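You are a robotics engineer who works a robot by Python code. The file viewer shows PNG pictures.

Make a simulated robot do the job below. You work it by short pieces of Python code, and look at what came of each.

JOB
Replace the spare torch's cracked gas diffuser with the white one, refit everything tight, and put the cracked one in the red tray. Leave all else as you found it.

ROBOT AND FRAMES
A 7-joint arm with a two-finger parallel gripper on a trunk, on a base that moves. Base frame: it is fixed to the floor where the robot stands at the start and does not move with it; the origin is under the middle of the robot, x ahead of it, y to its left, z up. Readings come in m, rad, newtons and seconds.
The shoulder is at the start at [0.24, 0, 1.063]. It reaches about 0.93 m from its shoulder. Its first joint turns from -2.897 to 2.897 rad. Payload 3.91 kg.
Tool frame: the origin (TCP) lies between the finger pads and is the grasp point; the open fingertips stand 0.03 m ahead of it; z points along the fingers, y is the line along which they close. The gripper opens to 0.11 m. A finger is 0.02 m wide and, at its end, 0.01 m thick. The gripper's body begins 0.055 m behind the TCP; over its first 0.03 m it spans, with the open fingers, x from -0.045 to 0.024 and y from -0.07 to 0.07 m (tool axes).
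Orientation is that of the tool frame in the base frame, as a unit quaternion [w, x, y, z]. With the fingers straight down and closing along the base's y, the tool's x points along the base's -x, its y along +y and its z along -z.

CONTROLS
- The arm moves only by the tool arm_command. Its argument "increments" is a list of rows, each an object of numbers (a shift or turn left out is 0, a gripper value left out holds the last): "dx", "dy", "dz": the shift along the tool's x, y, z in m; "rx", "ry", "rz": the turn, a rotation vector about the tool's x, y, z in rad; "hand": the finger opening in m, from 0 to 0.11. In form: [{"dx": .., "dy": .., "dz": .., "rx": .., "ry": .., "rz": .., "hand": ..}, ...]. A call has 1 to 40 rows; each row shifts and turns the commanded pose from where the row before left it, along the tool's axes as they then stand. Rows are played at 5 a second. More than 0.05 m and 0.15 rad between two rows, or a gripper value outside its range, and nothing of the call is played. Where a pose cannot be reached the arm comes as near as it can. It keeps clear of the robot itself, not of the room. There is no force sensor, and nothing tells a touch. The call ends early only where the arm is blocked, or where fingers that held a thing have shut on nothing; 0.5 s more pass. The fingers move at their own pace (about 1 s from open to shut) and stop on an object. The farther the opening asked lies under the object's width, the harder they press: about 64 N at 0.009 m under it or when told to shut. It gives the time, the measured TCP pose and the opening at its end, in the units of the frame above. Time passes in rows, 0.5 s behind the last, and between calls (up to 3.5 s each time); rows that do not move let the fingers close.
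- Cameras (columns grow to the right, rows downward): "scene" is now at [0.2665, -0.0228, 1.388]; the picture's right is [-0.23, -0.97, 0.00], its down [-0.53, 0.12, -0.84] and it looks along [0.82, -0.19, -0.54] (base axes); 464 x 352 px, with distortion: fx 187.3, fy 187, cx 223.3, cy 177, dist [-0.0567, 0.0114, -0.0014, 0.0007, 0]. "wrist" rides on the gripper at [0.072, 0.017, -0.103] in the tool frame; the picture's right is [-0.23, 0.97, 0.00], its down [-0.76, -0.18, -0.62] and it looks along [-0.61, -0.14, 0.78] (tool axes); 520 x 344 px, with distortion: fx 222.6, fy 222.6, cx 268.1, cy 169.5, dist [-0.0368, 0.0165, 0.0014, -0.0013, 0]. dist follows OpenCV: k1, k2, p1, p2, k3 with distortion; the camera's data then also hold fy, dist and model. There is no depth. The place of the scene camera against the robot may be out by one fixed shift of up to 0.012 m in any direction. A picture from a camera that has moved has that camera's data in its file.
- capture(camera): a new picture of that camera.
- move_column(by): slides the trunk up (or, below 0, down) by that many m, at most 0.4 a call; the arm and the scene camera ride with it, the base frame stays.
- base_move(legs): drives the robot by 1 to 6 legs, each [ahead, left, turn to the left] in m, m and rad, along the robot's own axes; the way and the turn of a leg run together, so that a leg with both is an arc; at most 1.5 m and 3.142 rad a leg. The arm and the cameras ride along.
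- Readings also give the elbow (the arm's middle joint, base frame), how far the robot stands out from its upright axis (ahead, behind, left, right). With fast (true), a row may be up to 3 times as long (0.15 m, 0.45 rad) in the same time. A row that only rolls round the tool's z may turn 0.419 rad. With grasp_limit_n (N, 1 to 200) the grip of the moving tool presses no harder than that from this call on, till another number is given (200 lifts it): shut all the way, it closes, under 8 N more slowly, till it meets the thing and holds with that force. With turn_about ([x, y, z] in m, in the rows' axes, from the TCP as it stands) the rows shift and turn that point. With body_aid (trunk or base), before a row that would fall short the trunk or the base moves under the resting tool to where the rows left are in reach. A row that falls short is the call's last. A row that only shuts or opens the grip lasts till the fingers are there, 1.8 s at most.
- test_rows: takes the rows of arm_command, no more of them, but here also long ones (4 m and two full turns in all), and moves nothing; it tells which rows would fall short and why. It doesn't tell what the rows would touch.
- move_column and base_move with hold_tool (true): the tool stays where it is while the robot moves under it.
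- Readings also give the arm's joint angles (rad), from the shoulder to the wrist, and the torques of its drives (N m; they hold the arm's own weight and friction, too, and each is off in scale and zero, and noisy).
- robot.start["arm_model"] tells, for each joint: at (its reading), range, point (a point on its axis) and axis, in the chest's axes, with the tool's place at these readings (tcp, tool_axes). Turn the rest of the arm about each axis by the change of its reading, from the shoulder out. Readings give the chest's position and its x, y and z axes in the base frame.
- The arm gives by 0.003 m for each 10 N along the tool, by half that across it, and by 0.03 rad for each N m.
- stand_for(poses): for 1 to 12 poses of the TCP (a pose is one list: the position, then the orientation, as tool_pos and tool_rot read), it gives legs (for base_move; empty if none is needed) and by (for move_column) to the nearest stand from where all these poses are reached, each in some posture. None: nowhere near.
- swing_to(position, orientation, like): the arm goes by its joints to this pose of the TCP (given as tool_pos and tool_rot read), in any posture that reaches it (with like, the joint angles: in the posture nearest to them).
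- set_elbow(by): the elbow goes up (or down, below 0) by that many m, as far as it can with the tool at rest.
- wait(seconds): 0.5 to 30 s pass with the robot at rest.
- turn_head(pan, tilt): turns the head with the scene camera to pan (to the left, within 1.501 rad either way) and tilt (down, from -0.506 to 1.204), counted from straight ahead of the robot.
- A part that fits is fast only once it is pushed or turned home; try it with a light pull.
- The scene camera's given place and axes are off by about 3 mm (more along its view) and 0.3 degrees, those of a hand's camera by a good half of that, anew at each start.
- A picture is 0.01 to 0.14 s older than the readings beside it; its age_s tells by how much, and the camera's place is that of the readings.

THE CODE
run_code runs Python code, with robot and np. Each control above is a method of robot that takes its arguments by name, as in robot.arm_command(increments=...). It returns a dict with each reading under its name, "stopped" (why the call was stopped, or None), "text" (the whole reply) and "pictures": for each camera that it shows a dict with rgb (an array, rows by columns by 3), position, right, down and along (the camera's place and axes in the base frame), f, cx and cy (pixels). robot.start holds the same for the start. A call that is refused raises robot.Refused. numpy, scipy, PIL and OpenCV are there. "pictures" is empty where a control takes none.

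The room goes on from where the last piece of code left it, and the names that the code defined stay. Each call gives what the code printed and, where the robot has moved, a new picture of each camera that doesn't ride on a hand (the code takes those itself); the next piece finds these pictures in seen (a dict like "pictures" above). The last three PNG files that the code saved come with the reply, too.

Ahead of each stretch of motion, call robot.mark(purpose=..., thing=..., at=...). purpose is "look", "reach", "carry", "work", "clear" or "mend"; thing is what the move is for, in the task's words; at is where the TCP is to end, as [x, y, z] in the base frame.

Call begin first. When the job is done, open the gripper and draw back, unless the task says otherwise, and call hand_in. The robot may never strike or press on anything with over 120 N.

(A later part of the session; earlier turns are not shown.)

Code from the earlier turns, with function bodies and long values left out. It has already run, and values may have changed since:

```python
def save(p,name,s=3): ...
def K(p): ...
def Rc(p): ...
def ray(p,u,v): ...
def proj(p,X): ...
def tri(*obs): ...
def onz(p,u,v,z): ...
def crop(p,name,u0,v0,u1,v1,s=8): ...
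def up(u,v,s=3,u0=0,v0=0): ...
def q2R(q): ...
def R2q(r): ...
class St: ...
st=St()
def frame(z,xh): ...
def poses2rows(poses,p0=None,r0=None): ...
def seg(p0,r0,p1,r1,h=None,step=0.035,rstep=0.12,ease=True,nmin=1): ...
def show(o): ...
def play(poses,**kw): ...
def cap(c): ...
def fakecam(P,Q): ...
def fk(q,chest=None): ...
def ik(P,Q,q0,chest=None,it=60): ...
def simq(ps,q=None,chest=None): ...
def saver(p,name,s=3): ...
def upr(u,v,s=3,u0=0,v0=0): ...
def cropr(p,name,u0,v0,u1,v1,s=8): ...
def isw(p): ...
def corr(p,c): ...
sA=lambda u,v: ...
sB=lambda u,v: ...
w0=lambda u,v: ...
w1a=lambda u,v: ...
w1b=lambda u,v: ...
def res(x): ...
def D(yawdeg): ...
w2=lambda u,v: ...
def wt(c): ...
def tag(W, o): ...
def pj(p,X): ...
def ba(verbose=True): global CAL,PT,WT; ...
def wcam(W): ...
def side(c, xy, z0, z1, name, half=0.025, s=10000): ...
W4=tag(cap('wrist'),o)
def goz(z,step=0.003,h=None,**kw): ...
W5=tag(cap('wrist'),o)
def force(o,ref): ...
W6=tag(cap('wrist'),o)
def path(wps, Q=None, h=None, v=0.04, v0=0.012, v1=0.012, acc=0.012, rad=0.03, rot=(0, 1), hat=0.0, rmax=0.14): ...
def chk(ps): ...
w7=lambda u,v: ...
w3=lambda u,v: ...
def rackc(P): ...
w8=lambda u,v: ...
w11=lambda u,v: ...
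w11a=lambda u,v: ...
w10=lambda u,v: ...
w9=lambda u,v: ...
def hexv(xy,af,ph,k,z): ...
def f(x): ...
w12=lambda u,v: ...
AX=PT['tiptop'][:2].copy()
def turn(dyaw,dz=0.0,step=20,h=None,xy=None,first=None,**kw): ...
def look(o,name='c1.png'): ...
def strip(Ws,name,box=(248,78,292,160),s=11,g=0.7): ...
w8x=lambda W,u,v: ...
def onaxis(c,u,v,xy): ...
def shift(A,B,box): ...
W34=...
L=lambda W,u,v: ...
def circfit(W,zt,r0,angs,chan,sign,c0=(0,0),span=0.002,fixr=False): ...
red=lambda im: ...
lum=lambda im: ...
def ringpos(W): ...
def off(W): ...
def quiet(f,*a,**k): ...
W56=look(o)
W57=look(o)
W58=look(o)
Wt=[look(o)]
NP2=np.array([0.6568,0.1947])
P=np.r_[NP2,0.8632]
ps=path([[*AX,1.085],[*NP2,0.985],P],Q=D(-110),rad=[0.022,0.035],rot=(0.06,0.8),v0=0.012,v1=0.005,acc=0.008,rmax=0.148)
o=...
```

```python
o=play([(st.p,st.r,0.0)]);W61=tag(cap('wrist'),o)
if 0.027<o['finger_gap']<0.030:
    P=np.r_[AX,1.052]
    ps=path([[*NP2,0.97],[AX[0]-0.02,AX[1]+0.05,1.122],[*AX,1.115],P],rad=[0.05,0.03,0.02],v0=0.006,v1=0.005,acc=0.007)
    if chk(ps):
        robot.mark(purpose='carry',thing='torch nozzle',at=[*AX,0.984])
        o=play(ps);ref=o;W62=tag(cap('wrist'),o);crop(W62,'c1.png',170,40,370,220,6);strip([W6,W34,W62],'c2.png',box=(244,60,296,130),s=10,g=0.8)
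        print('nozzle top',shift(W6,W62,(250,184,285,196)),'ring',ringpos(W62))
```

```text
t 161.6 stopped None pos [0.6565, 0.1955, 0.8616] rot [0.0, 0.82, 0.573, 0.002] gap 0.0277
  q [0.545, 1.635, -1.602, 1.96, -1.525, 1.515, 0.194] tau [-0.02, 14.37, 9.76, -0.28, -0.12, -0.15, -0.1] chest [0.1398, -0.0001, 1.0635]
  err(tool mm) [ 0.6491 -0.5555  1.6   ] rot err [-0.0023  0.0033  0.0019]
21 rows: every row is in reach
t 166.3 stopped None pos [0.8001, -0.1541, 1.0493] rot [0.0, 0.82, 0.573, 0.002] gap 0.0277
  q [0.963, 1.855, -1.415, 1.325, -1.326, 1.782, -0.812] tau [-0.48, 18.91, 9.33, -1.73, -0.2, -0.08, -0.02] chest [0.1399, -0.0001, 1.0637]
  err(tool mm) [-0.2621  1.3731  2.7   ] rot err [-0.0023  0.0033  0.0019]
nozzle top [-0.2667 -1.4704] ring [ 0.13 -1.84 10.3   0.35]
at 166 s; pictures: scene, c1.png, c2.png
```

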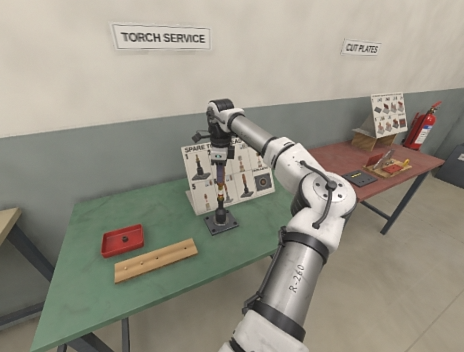

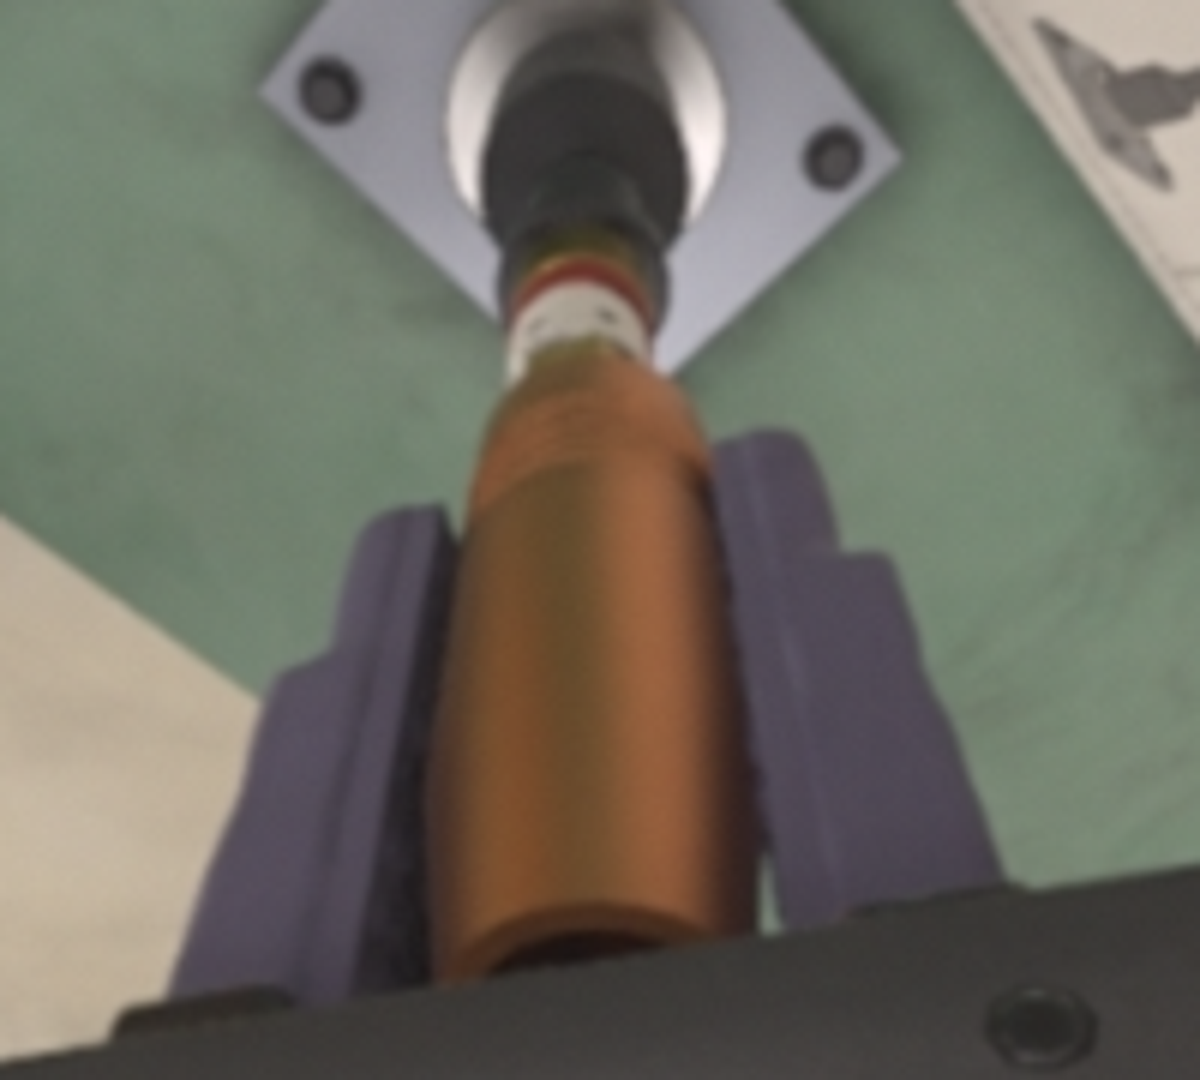

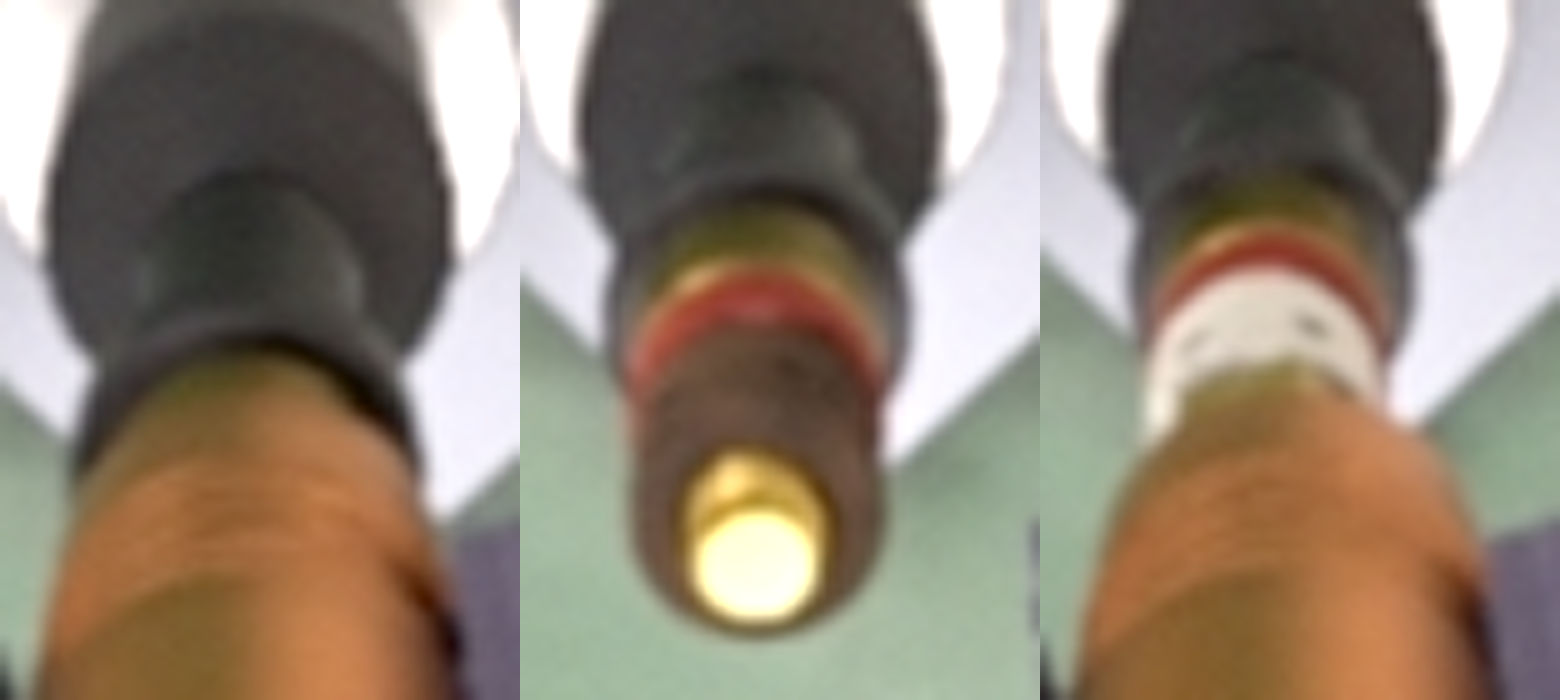

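```python
xy=(st.p+st.r.apply([-0.0002,-0.0008,0]))[:2]
o=play([(np.r_[xy,z],st.r,None) for z in(1.050,1.046,1.041,1.035)]);F=force(o,ref);W=look(o);print(F,ringpos(W))
for z in(1.016,0.997):
    if F[2]<-4.5 or o['tool_pos'][2]-st.p[2]>0.002:print('resist');break
    o=goz(z,step=0.005);F=force(o,ref);W=look(o);print(F,ringpos(W))
crop(W,'c1.png',170,40,370,220,6)
```

```text
t 167.5 stopped None pos [0.7979, -0.1524, 1.0325] rot [0.0, 0.82, 0.573, 0.002] gap 0.0277
  q [0.977, 1.834, -1.428, 1.363, -1.337, 1.758, -0.794] tau [0.08, 19.29, 10.05, -1.64, -0.08, -0.08, -0.05] chest [0.14, -0.0002, 1.0637]
  err(tool mm) [ 0.783  -0.4756  2.5   ] rot err [-0.0023  0.0033  0.0019]
[-2.03 -0.25  1.09  0.16 -0.36  0.03] [-0.79  1.02 10.3   0.29]
t 168.6 stopped None pos [0.797, -0.1546, 1.0143] rot [0.0, 0.82, 0.573, 0.002] gap 0.0277
  q [0.988, 1.81, -1.443, 1.389, -1.354, 1.731, -0.787] tau [0.1, 18.76, 9.94, -1.09, -0.13, -0.22, -0.08] chest [0.1399, -0.0001, 1.0637]
  err(tool mm) [-1.5922 -0.5689  1.7   ] rot err [-0.0023  0.0033  0.0019]
[-3.55  0.32 -0.32  0.07 -0.8   0.06] [ 0.89  1.03 10.3   0.33]
t 169.9 stopped None pos [0.7981, -0.1541, 0.9951] rot [0.001, 0.819, 0.573, 0.005] gap 0.0276
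  q [0.998, 1.785, -1.461, 1.415, -1.375, 1.7, -0.777] tau [0.22, 17.08, 7.96, -1.0, 0.15, 0.66, -0.13] chest [0.1399, -0.0001, 1.0638]
  err(tool mm) [-0.7461  0.2937  1.9   ] rot err [-0.0074  0.007   0.0008]
[-4.   -0.37 -3.21  0.09 -0.02  0.11] [ 2.44  1.51 10.3   0.76]
at 170 s; pictures: scene, c1.png
```

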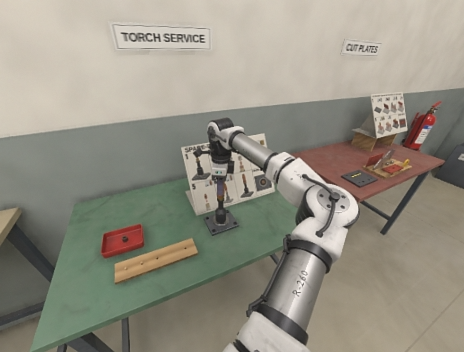

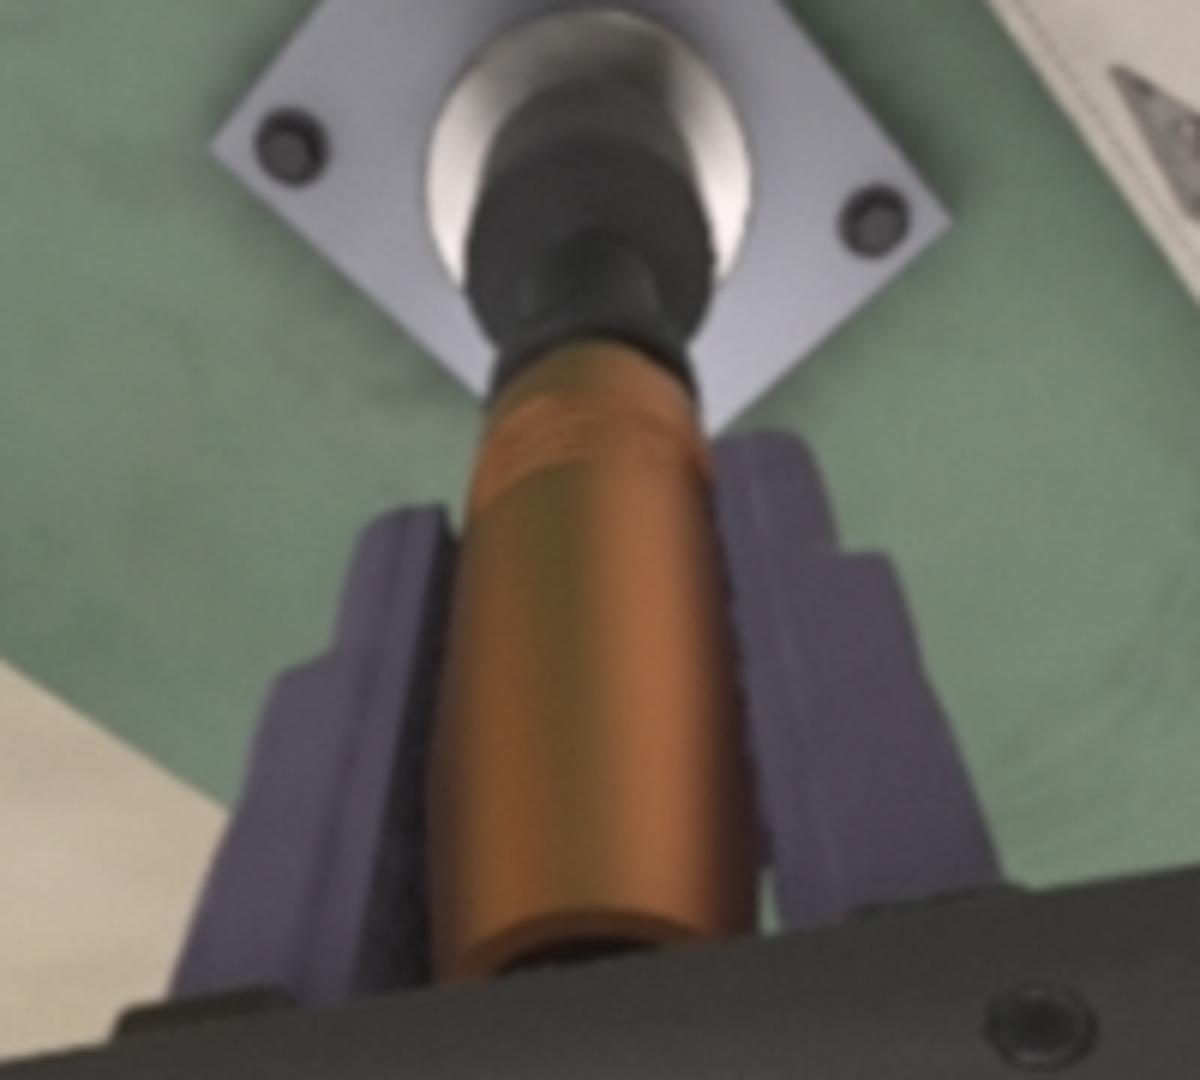

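```python
robot.mark(purpose='work',thing='torch nozzle',at=[*AX,0.983])
o=play(seg(st.p,st.r,np.r_[AX+[-0.0003,0],0.975],st.r,step=0.004,ease=False));print(force(o,ref));W63=tag(cap('wrist'),o);crop(W63,'c1.png',170,40,370,220,6)
```

```text
t 171.3 stopped None pos [0.7983, -0.1543, 0.9845] rot [0.003, 0.82, 0.573, 0.003] gap 0.0276
  q [0.993, 1.77, -1.477, 1.417, -1.389, 1.688, -0.775] tau [-0.59, 8.69, 0.84, 0.31, 0.1, -0.06, -0.01] chest [0.1382, 0.0001, 1.0641]
  err(tool mm) [-0.963  0.032 -9.5  ] rot err [-0.0084  0.0015  0.0019]
[ -2.21   1.04 -23.29   0.05  -0.32  -0.01]
at 171 s; pictures: scene, c1.png
```

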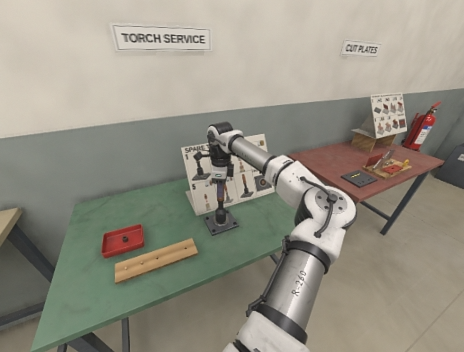

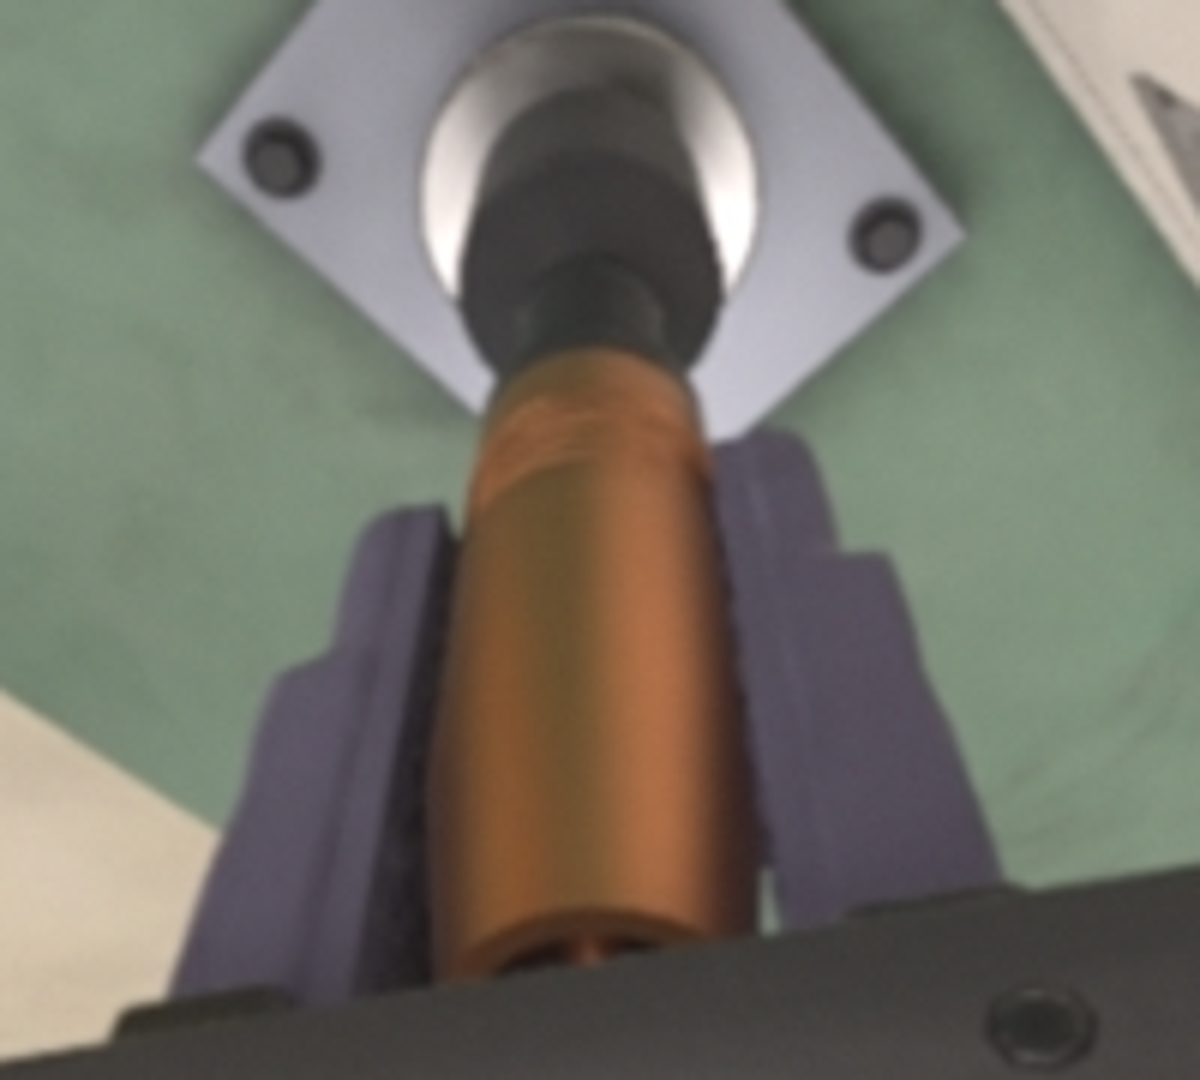

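```python
o=goz(0.9705,step=0.003);print(force(o,ref));W64=tag(cap('wrist'),o)
def bolts(A,B): return shift(A,B,(208,56,228,76)),shift(A,B,(308,69,328,89)),shift(A,B,(250,184,285,196)),shift(A,B,(256,94,282,104))
print(bolts(W63,W64));print(bolts(W4,W64));print(bolts(W4,W5))
```

```text
t 171.9 stopped None pos [0.7982, -0.1542, 0.9845] rot [0.003, 0.82, 0.573, 0.003] gap 0.0276
  q [0.991, 1.77, -1.478, 1.417, -1.391, 1.686, -0.775] tau [-0.5, 4.22, -2.91, 1.27, 0.32, 0.03, -0.06] chest [0.1377, 0.0001, 1.0642]
  err(tool mm) [ -0.9033  -0.0962 -14.    ] rot err [-0.0084  0.0015  0.0019]
[ -3.72   1.33 -33.42   0.13  -0.48   0.04]
(array([-0.2112,  0.007 ]), array([-0.2163, -0.1398]), array([0.0241, 0.0064]), array([0.0278, 0.0073]))
(array([-1.3445,  0.3431]), array([-1.2385, -0.1319]), array([-0.2503, -0.6976]), array([-0.4893, -1.0486]))
(array([ 1.2642, -0.1939]), array([ 0.2403, -0.0052]), array([-0.0542, -0.0051]), array([-0.0591,  0.1016]))
at 172 s; pictures: scene
```

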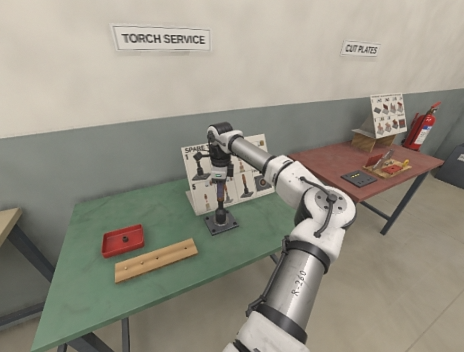

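```python
o=goz(0.9885,step=0.005);print(force(o,ref));W65=tag(cap('wrist'),o);print(bolts(W64,W65))
```

```text
t 173.1 stopped None pos [0.7984, -0.1543, 0.9845] rot [0.002, 0.82, 0.573, 0.003] gap 0.0276
  q [0.997, 1.775, -1.475, 1.422, -1.384, 1.688, -0.773] tau [0.43, 20.68, 11.4, -1.19, 0.29, 0.46, -0.09] chest [0.1413, 0.0001, 1.0611]
  err(tool mm) [-0.9288  0.126   4.    ] rot err [-0.0067  0.0026  0.0019]
[-5.7   0.12  5.08  0.19 -0.46  0.07]
(array([ 0.4287, -0.1101]), array([0.4162, 0.1062]), array([-0.0268,  0.0038]), array([-0.0339, -0.0357]))
at 173 s; pictures: scene
```

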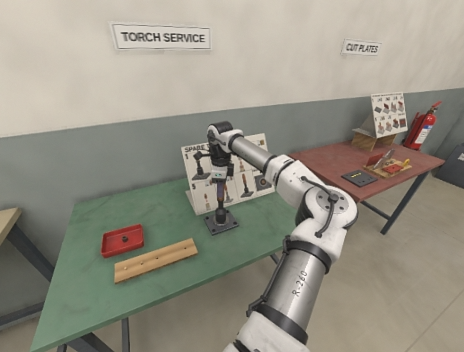

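```python
P=np.array([0.735,-0.20,1.12])
robot.mark(purpose='clear',thing='torch nozzle',at=P.tolist())
p=np.r_[st.p[:2],0.9845]
o=play([(p,st.r,None),(p,st.r,0.07)])
ps=path([[*AX,1.10],P],rad=0.035,v0=0.015,v1=0.012)
if chk(ps):
    o=play(ps);W66=tag(cap('wrist'),o);save(W66,'w.png');S9=cap('scene');crop(S9,'c1.png',90,120,300,300,6)
```

```text
t 174.0 stopped None pos [0.7994, -0.1547, 0.9834] rot [-0.002, 0.82, 0.573, 0.001] gap 0.0704
  q [0.993, 1.772, -1.478, 1.415, -1.384, 1.693, -0.777] tau [-0.23, 18.65, 9.27, -0.87, -0.1, -0.08, -0.04] chest [0.1398, 0.0008, 1.0645]
  err(tool mm) [-0.9627  1.2025  1.1   ] rot err [0.0021 0.0039 0.0019]
8 rows: every row is in reach
t 176.0 stopped None pos [0.7331, -0.2003, 1.1179] rot [-0.001, 0.819, 0.573, 0.001] gap 0.0704
  q [1.152, 1.939, -1.295, 1.412, -1.232, 1.883, -0.857] tau [-0.43, 17.1, 8.72, -2.07, -0.02, -0.05, -0.11] chest [0.1397, 0.0007, 1.0645]
  err(tool mm) [-0.9317 -1.6828  2.1   ] rot err [0.0005 0.0028 0.0008]
at 176 s; pictures: scene, w.png, c1.png
```

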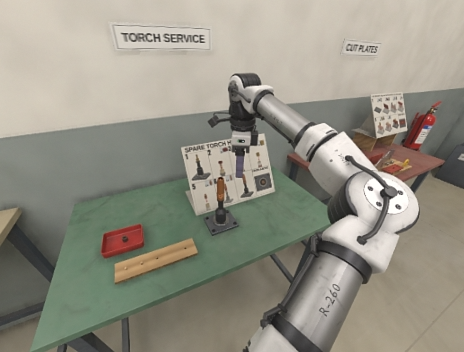

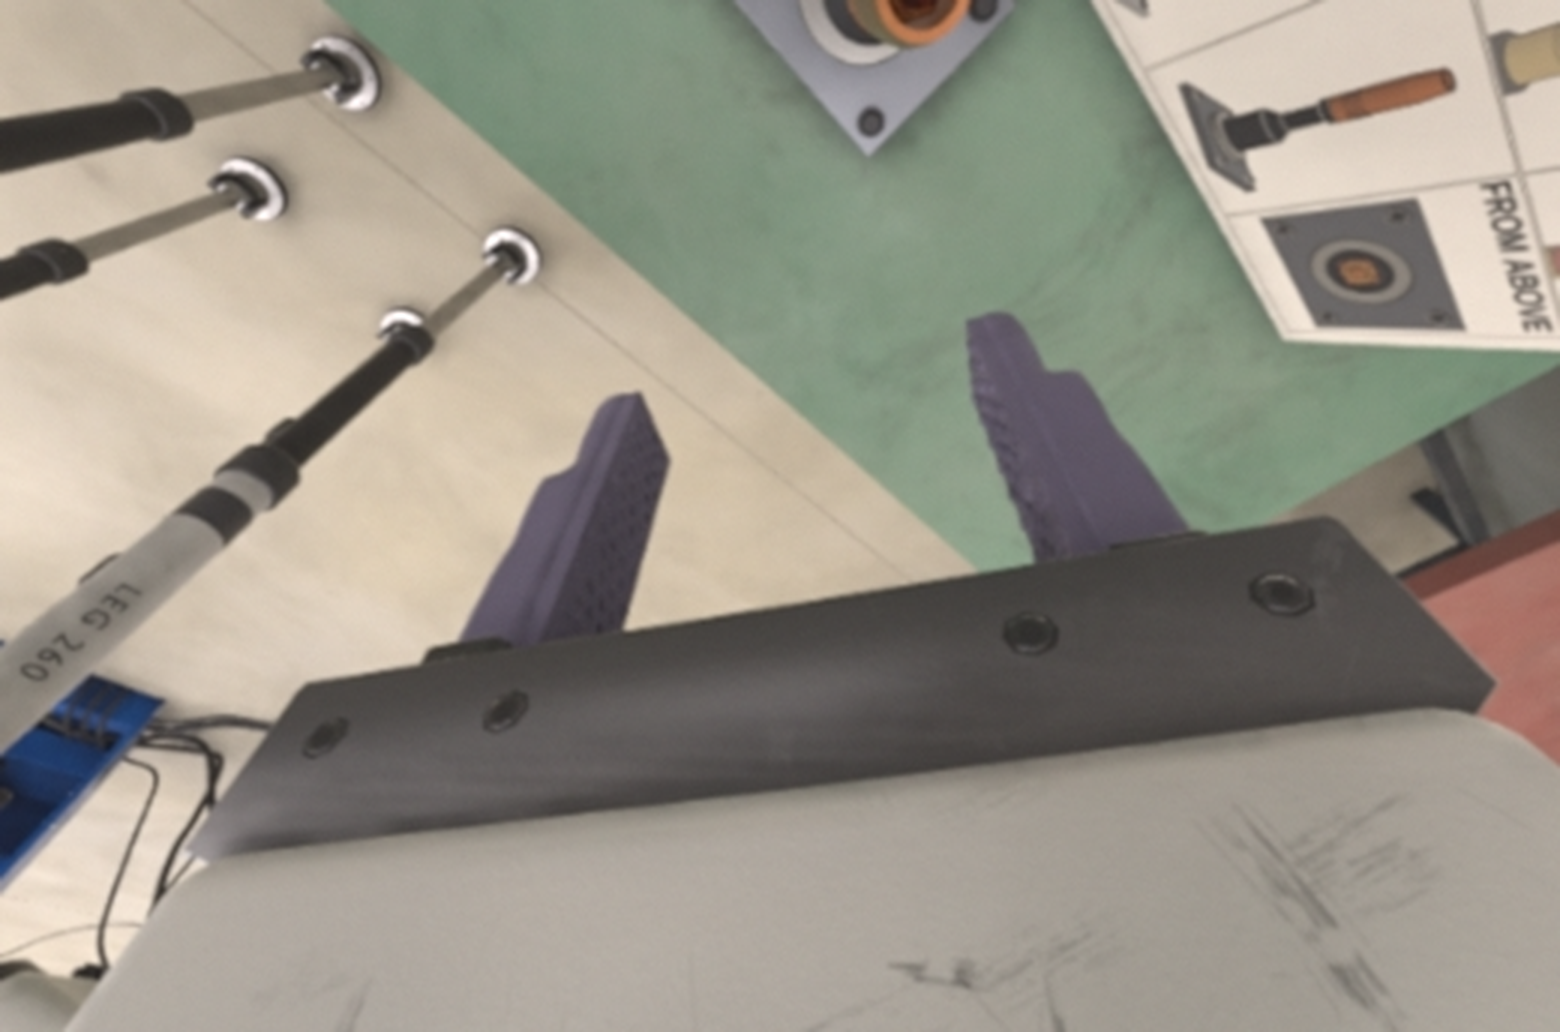

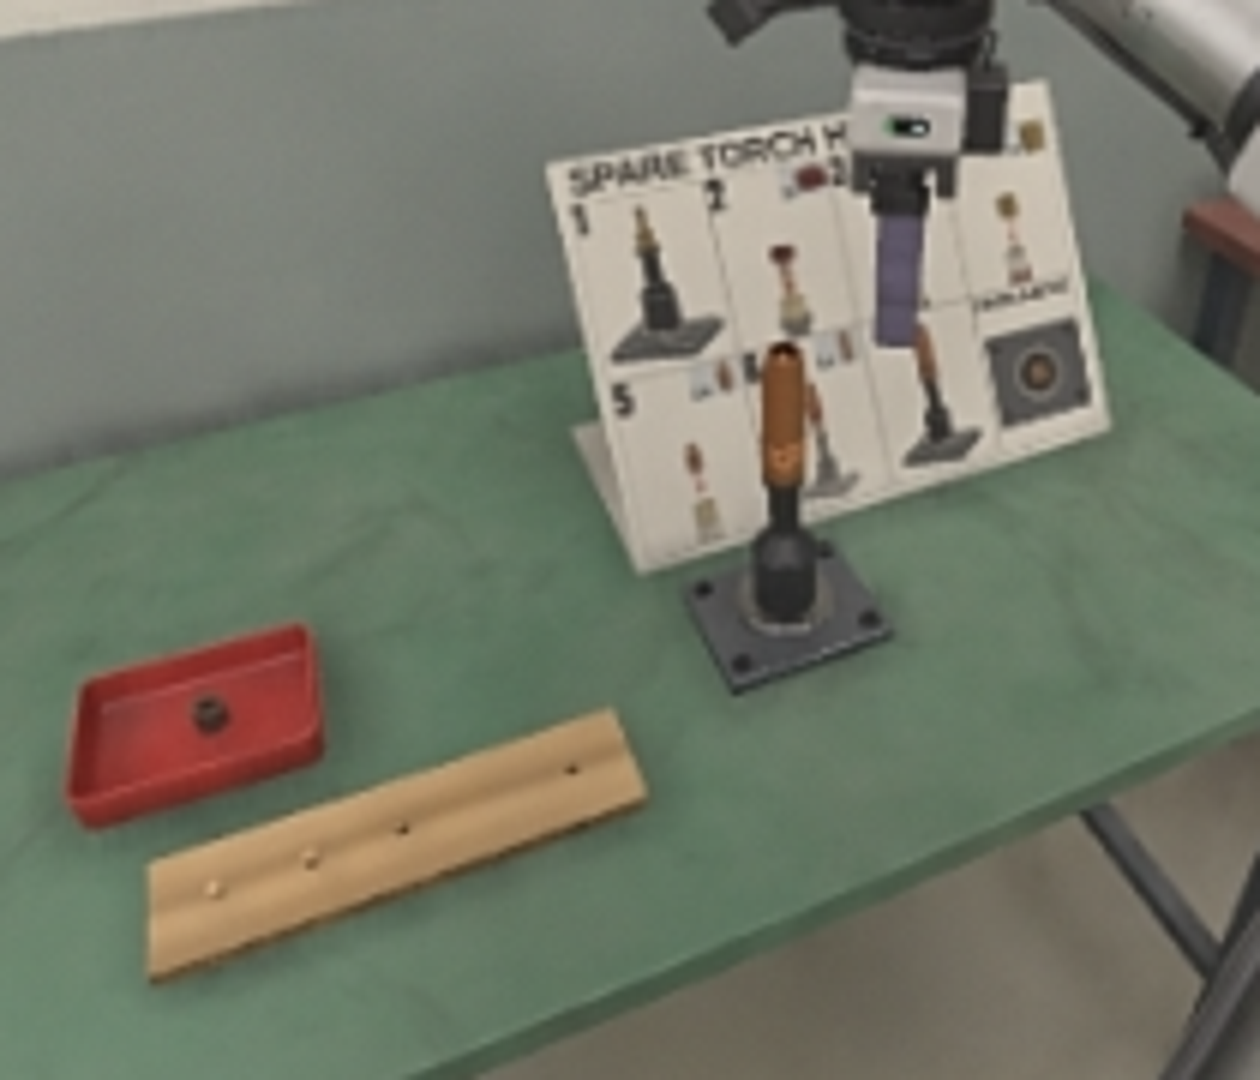

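Request:
hand_in()

```text
Handed in.
```

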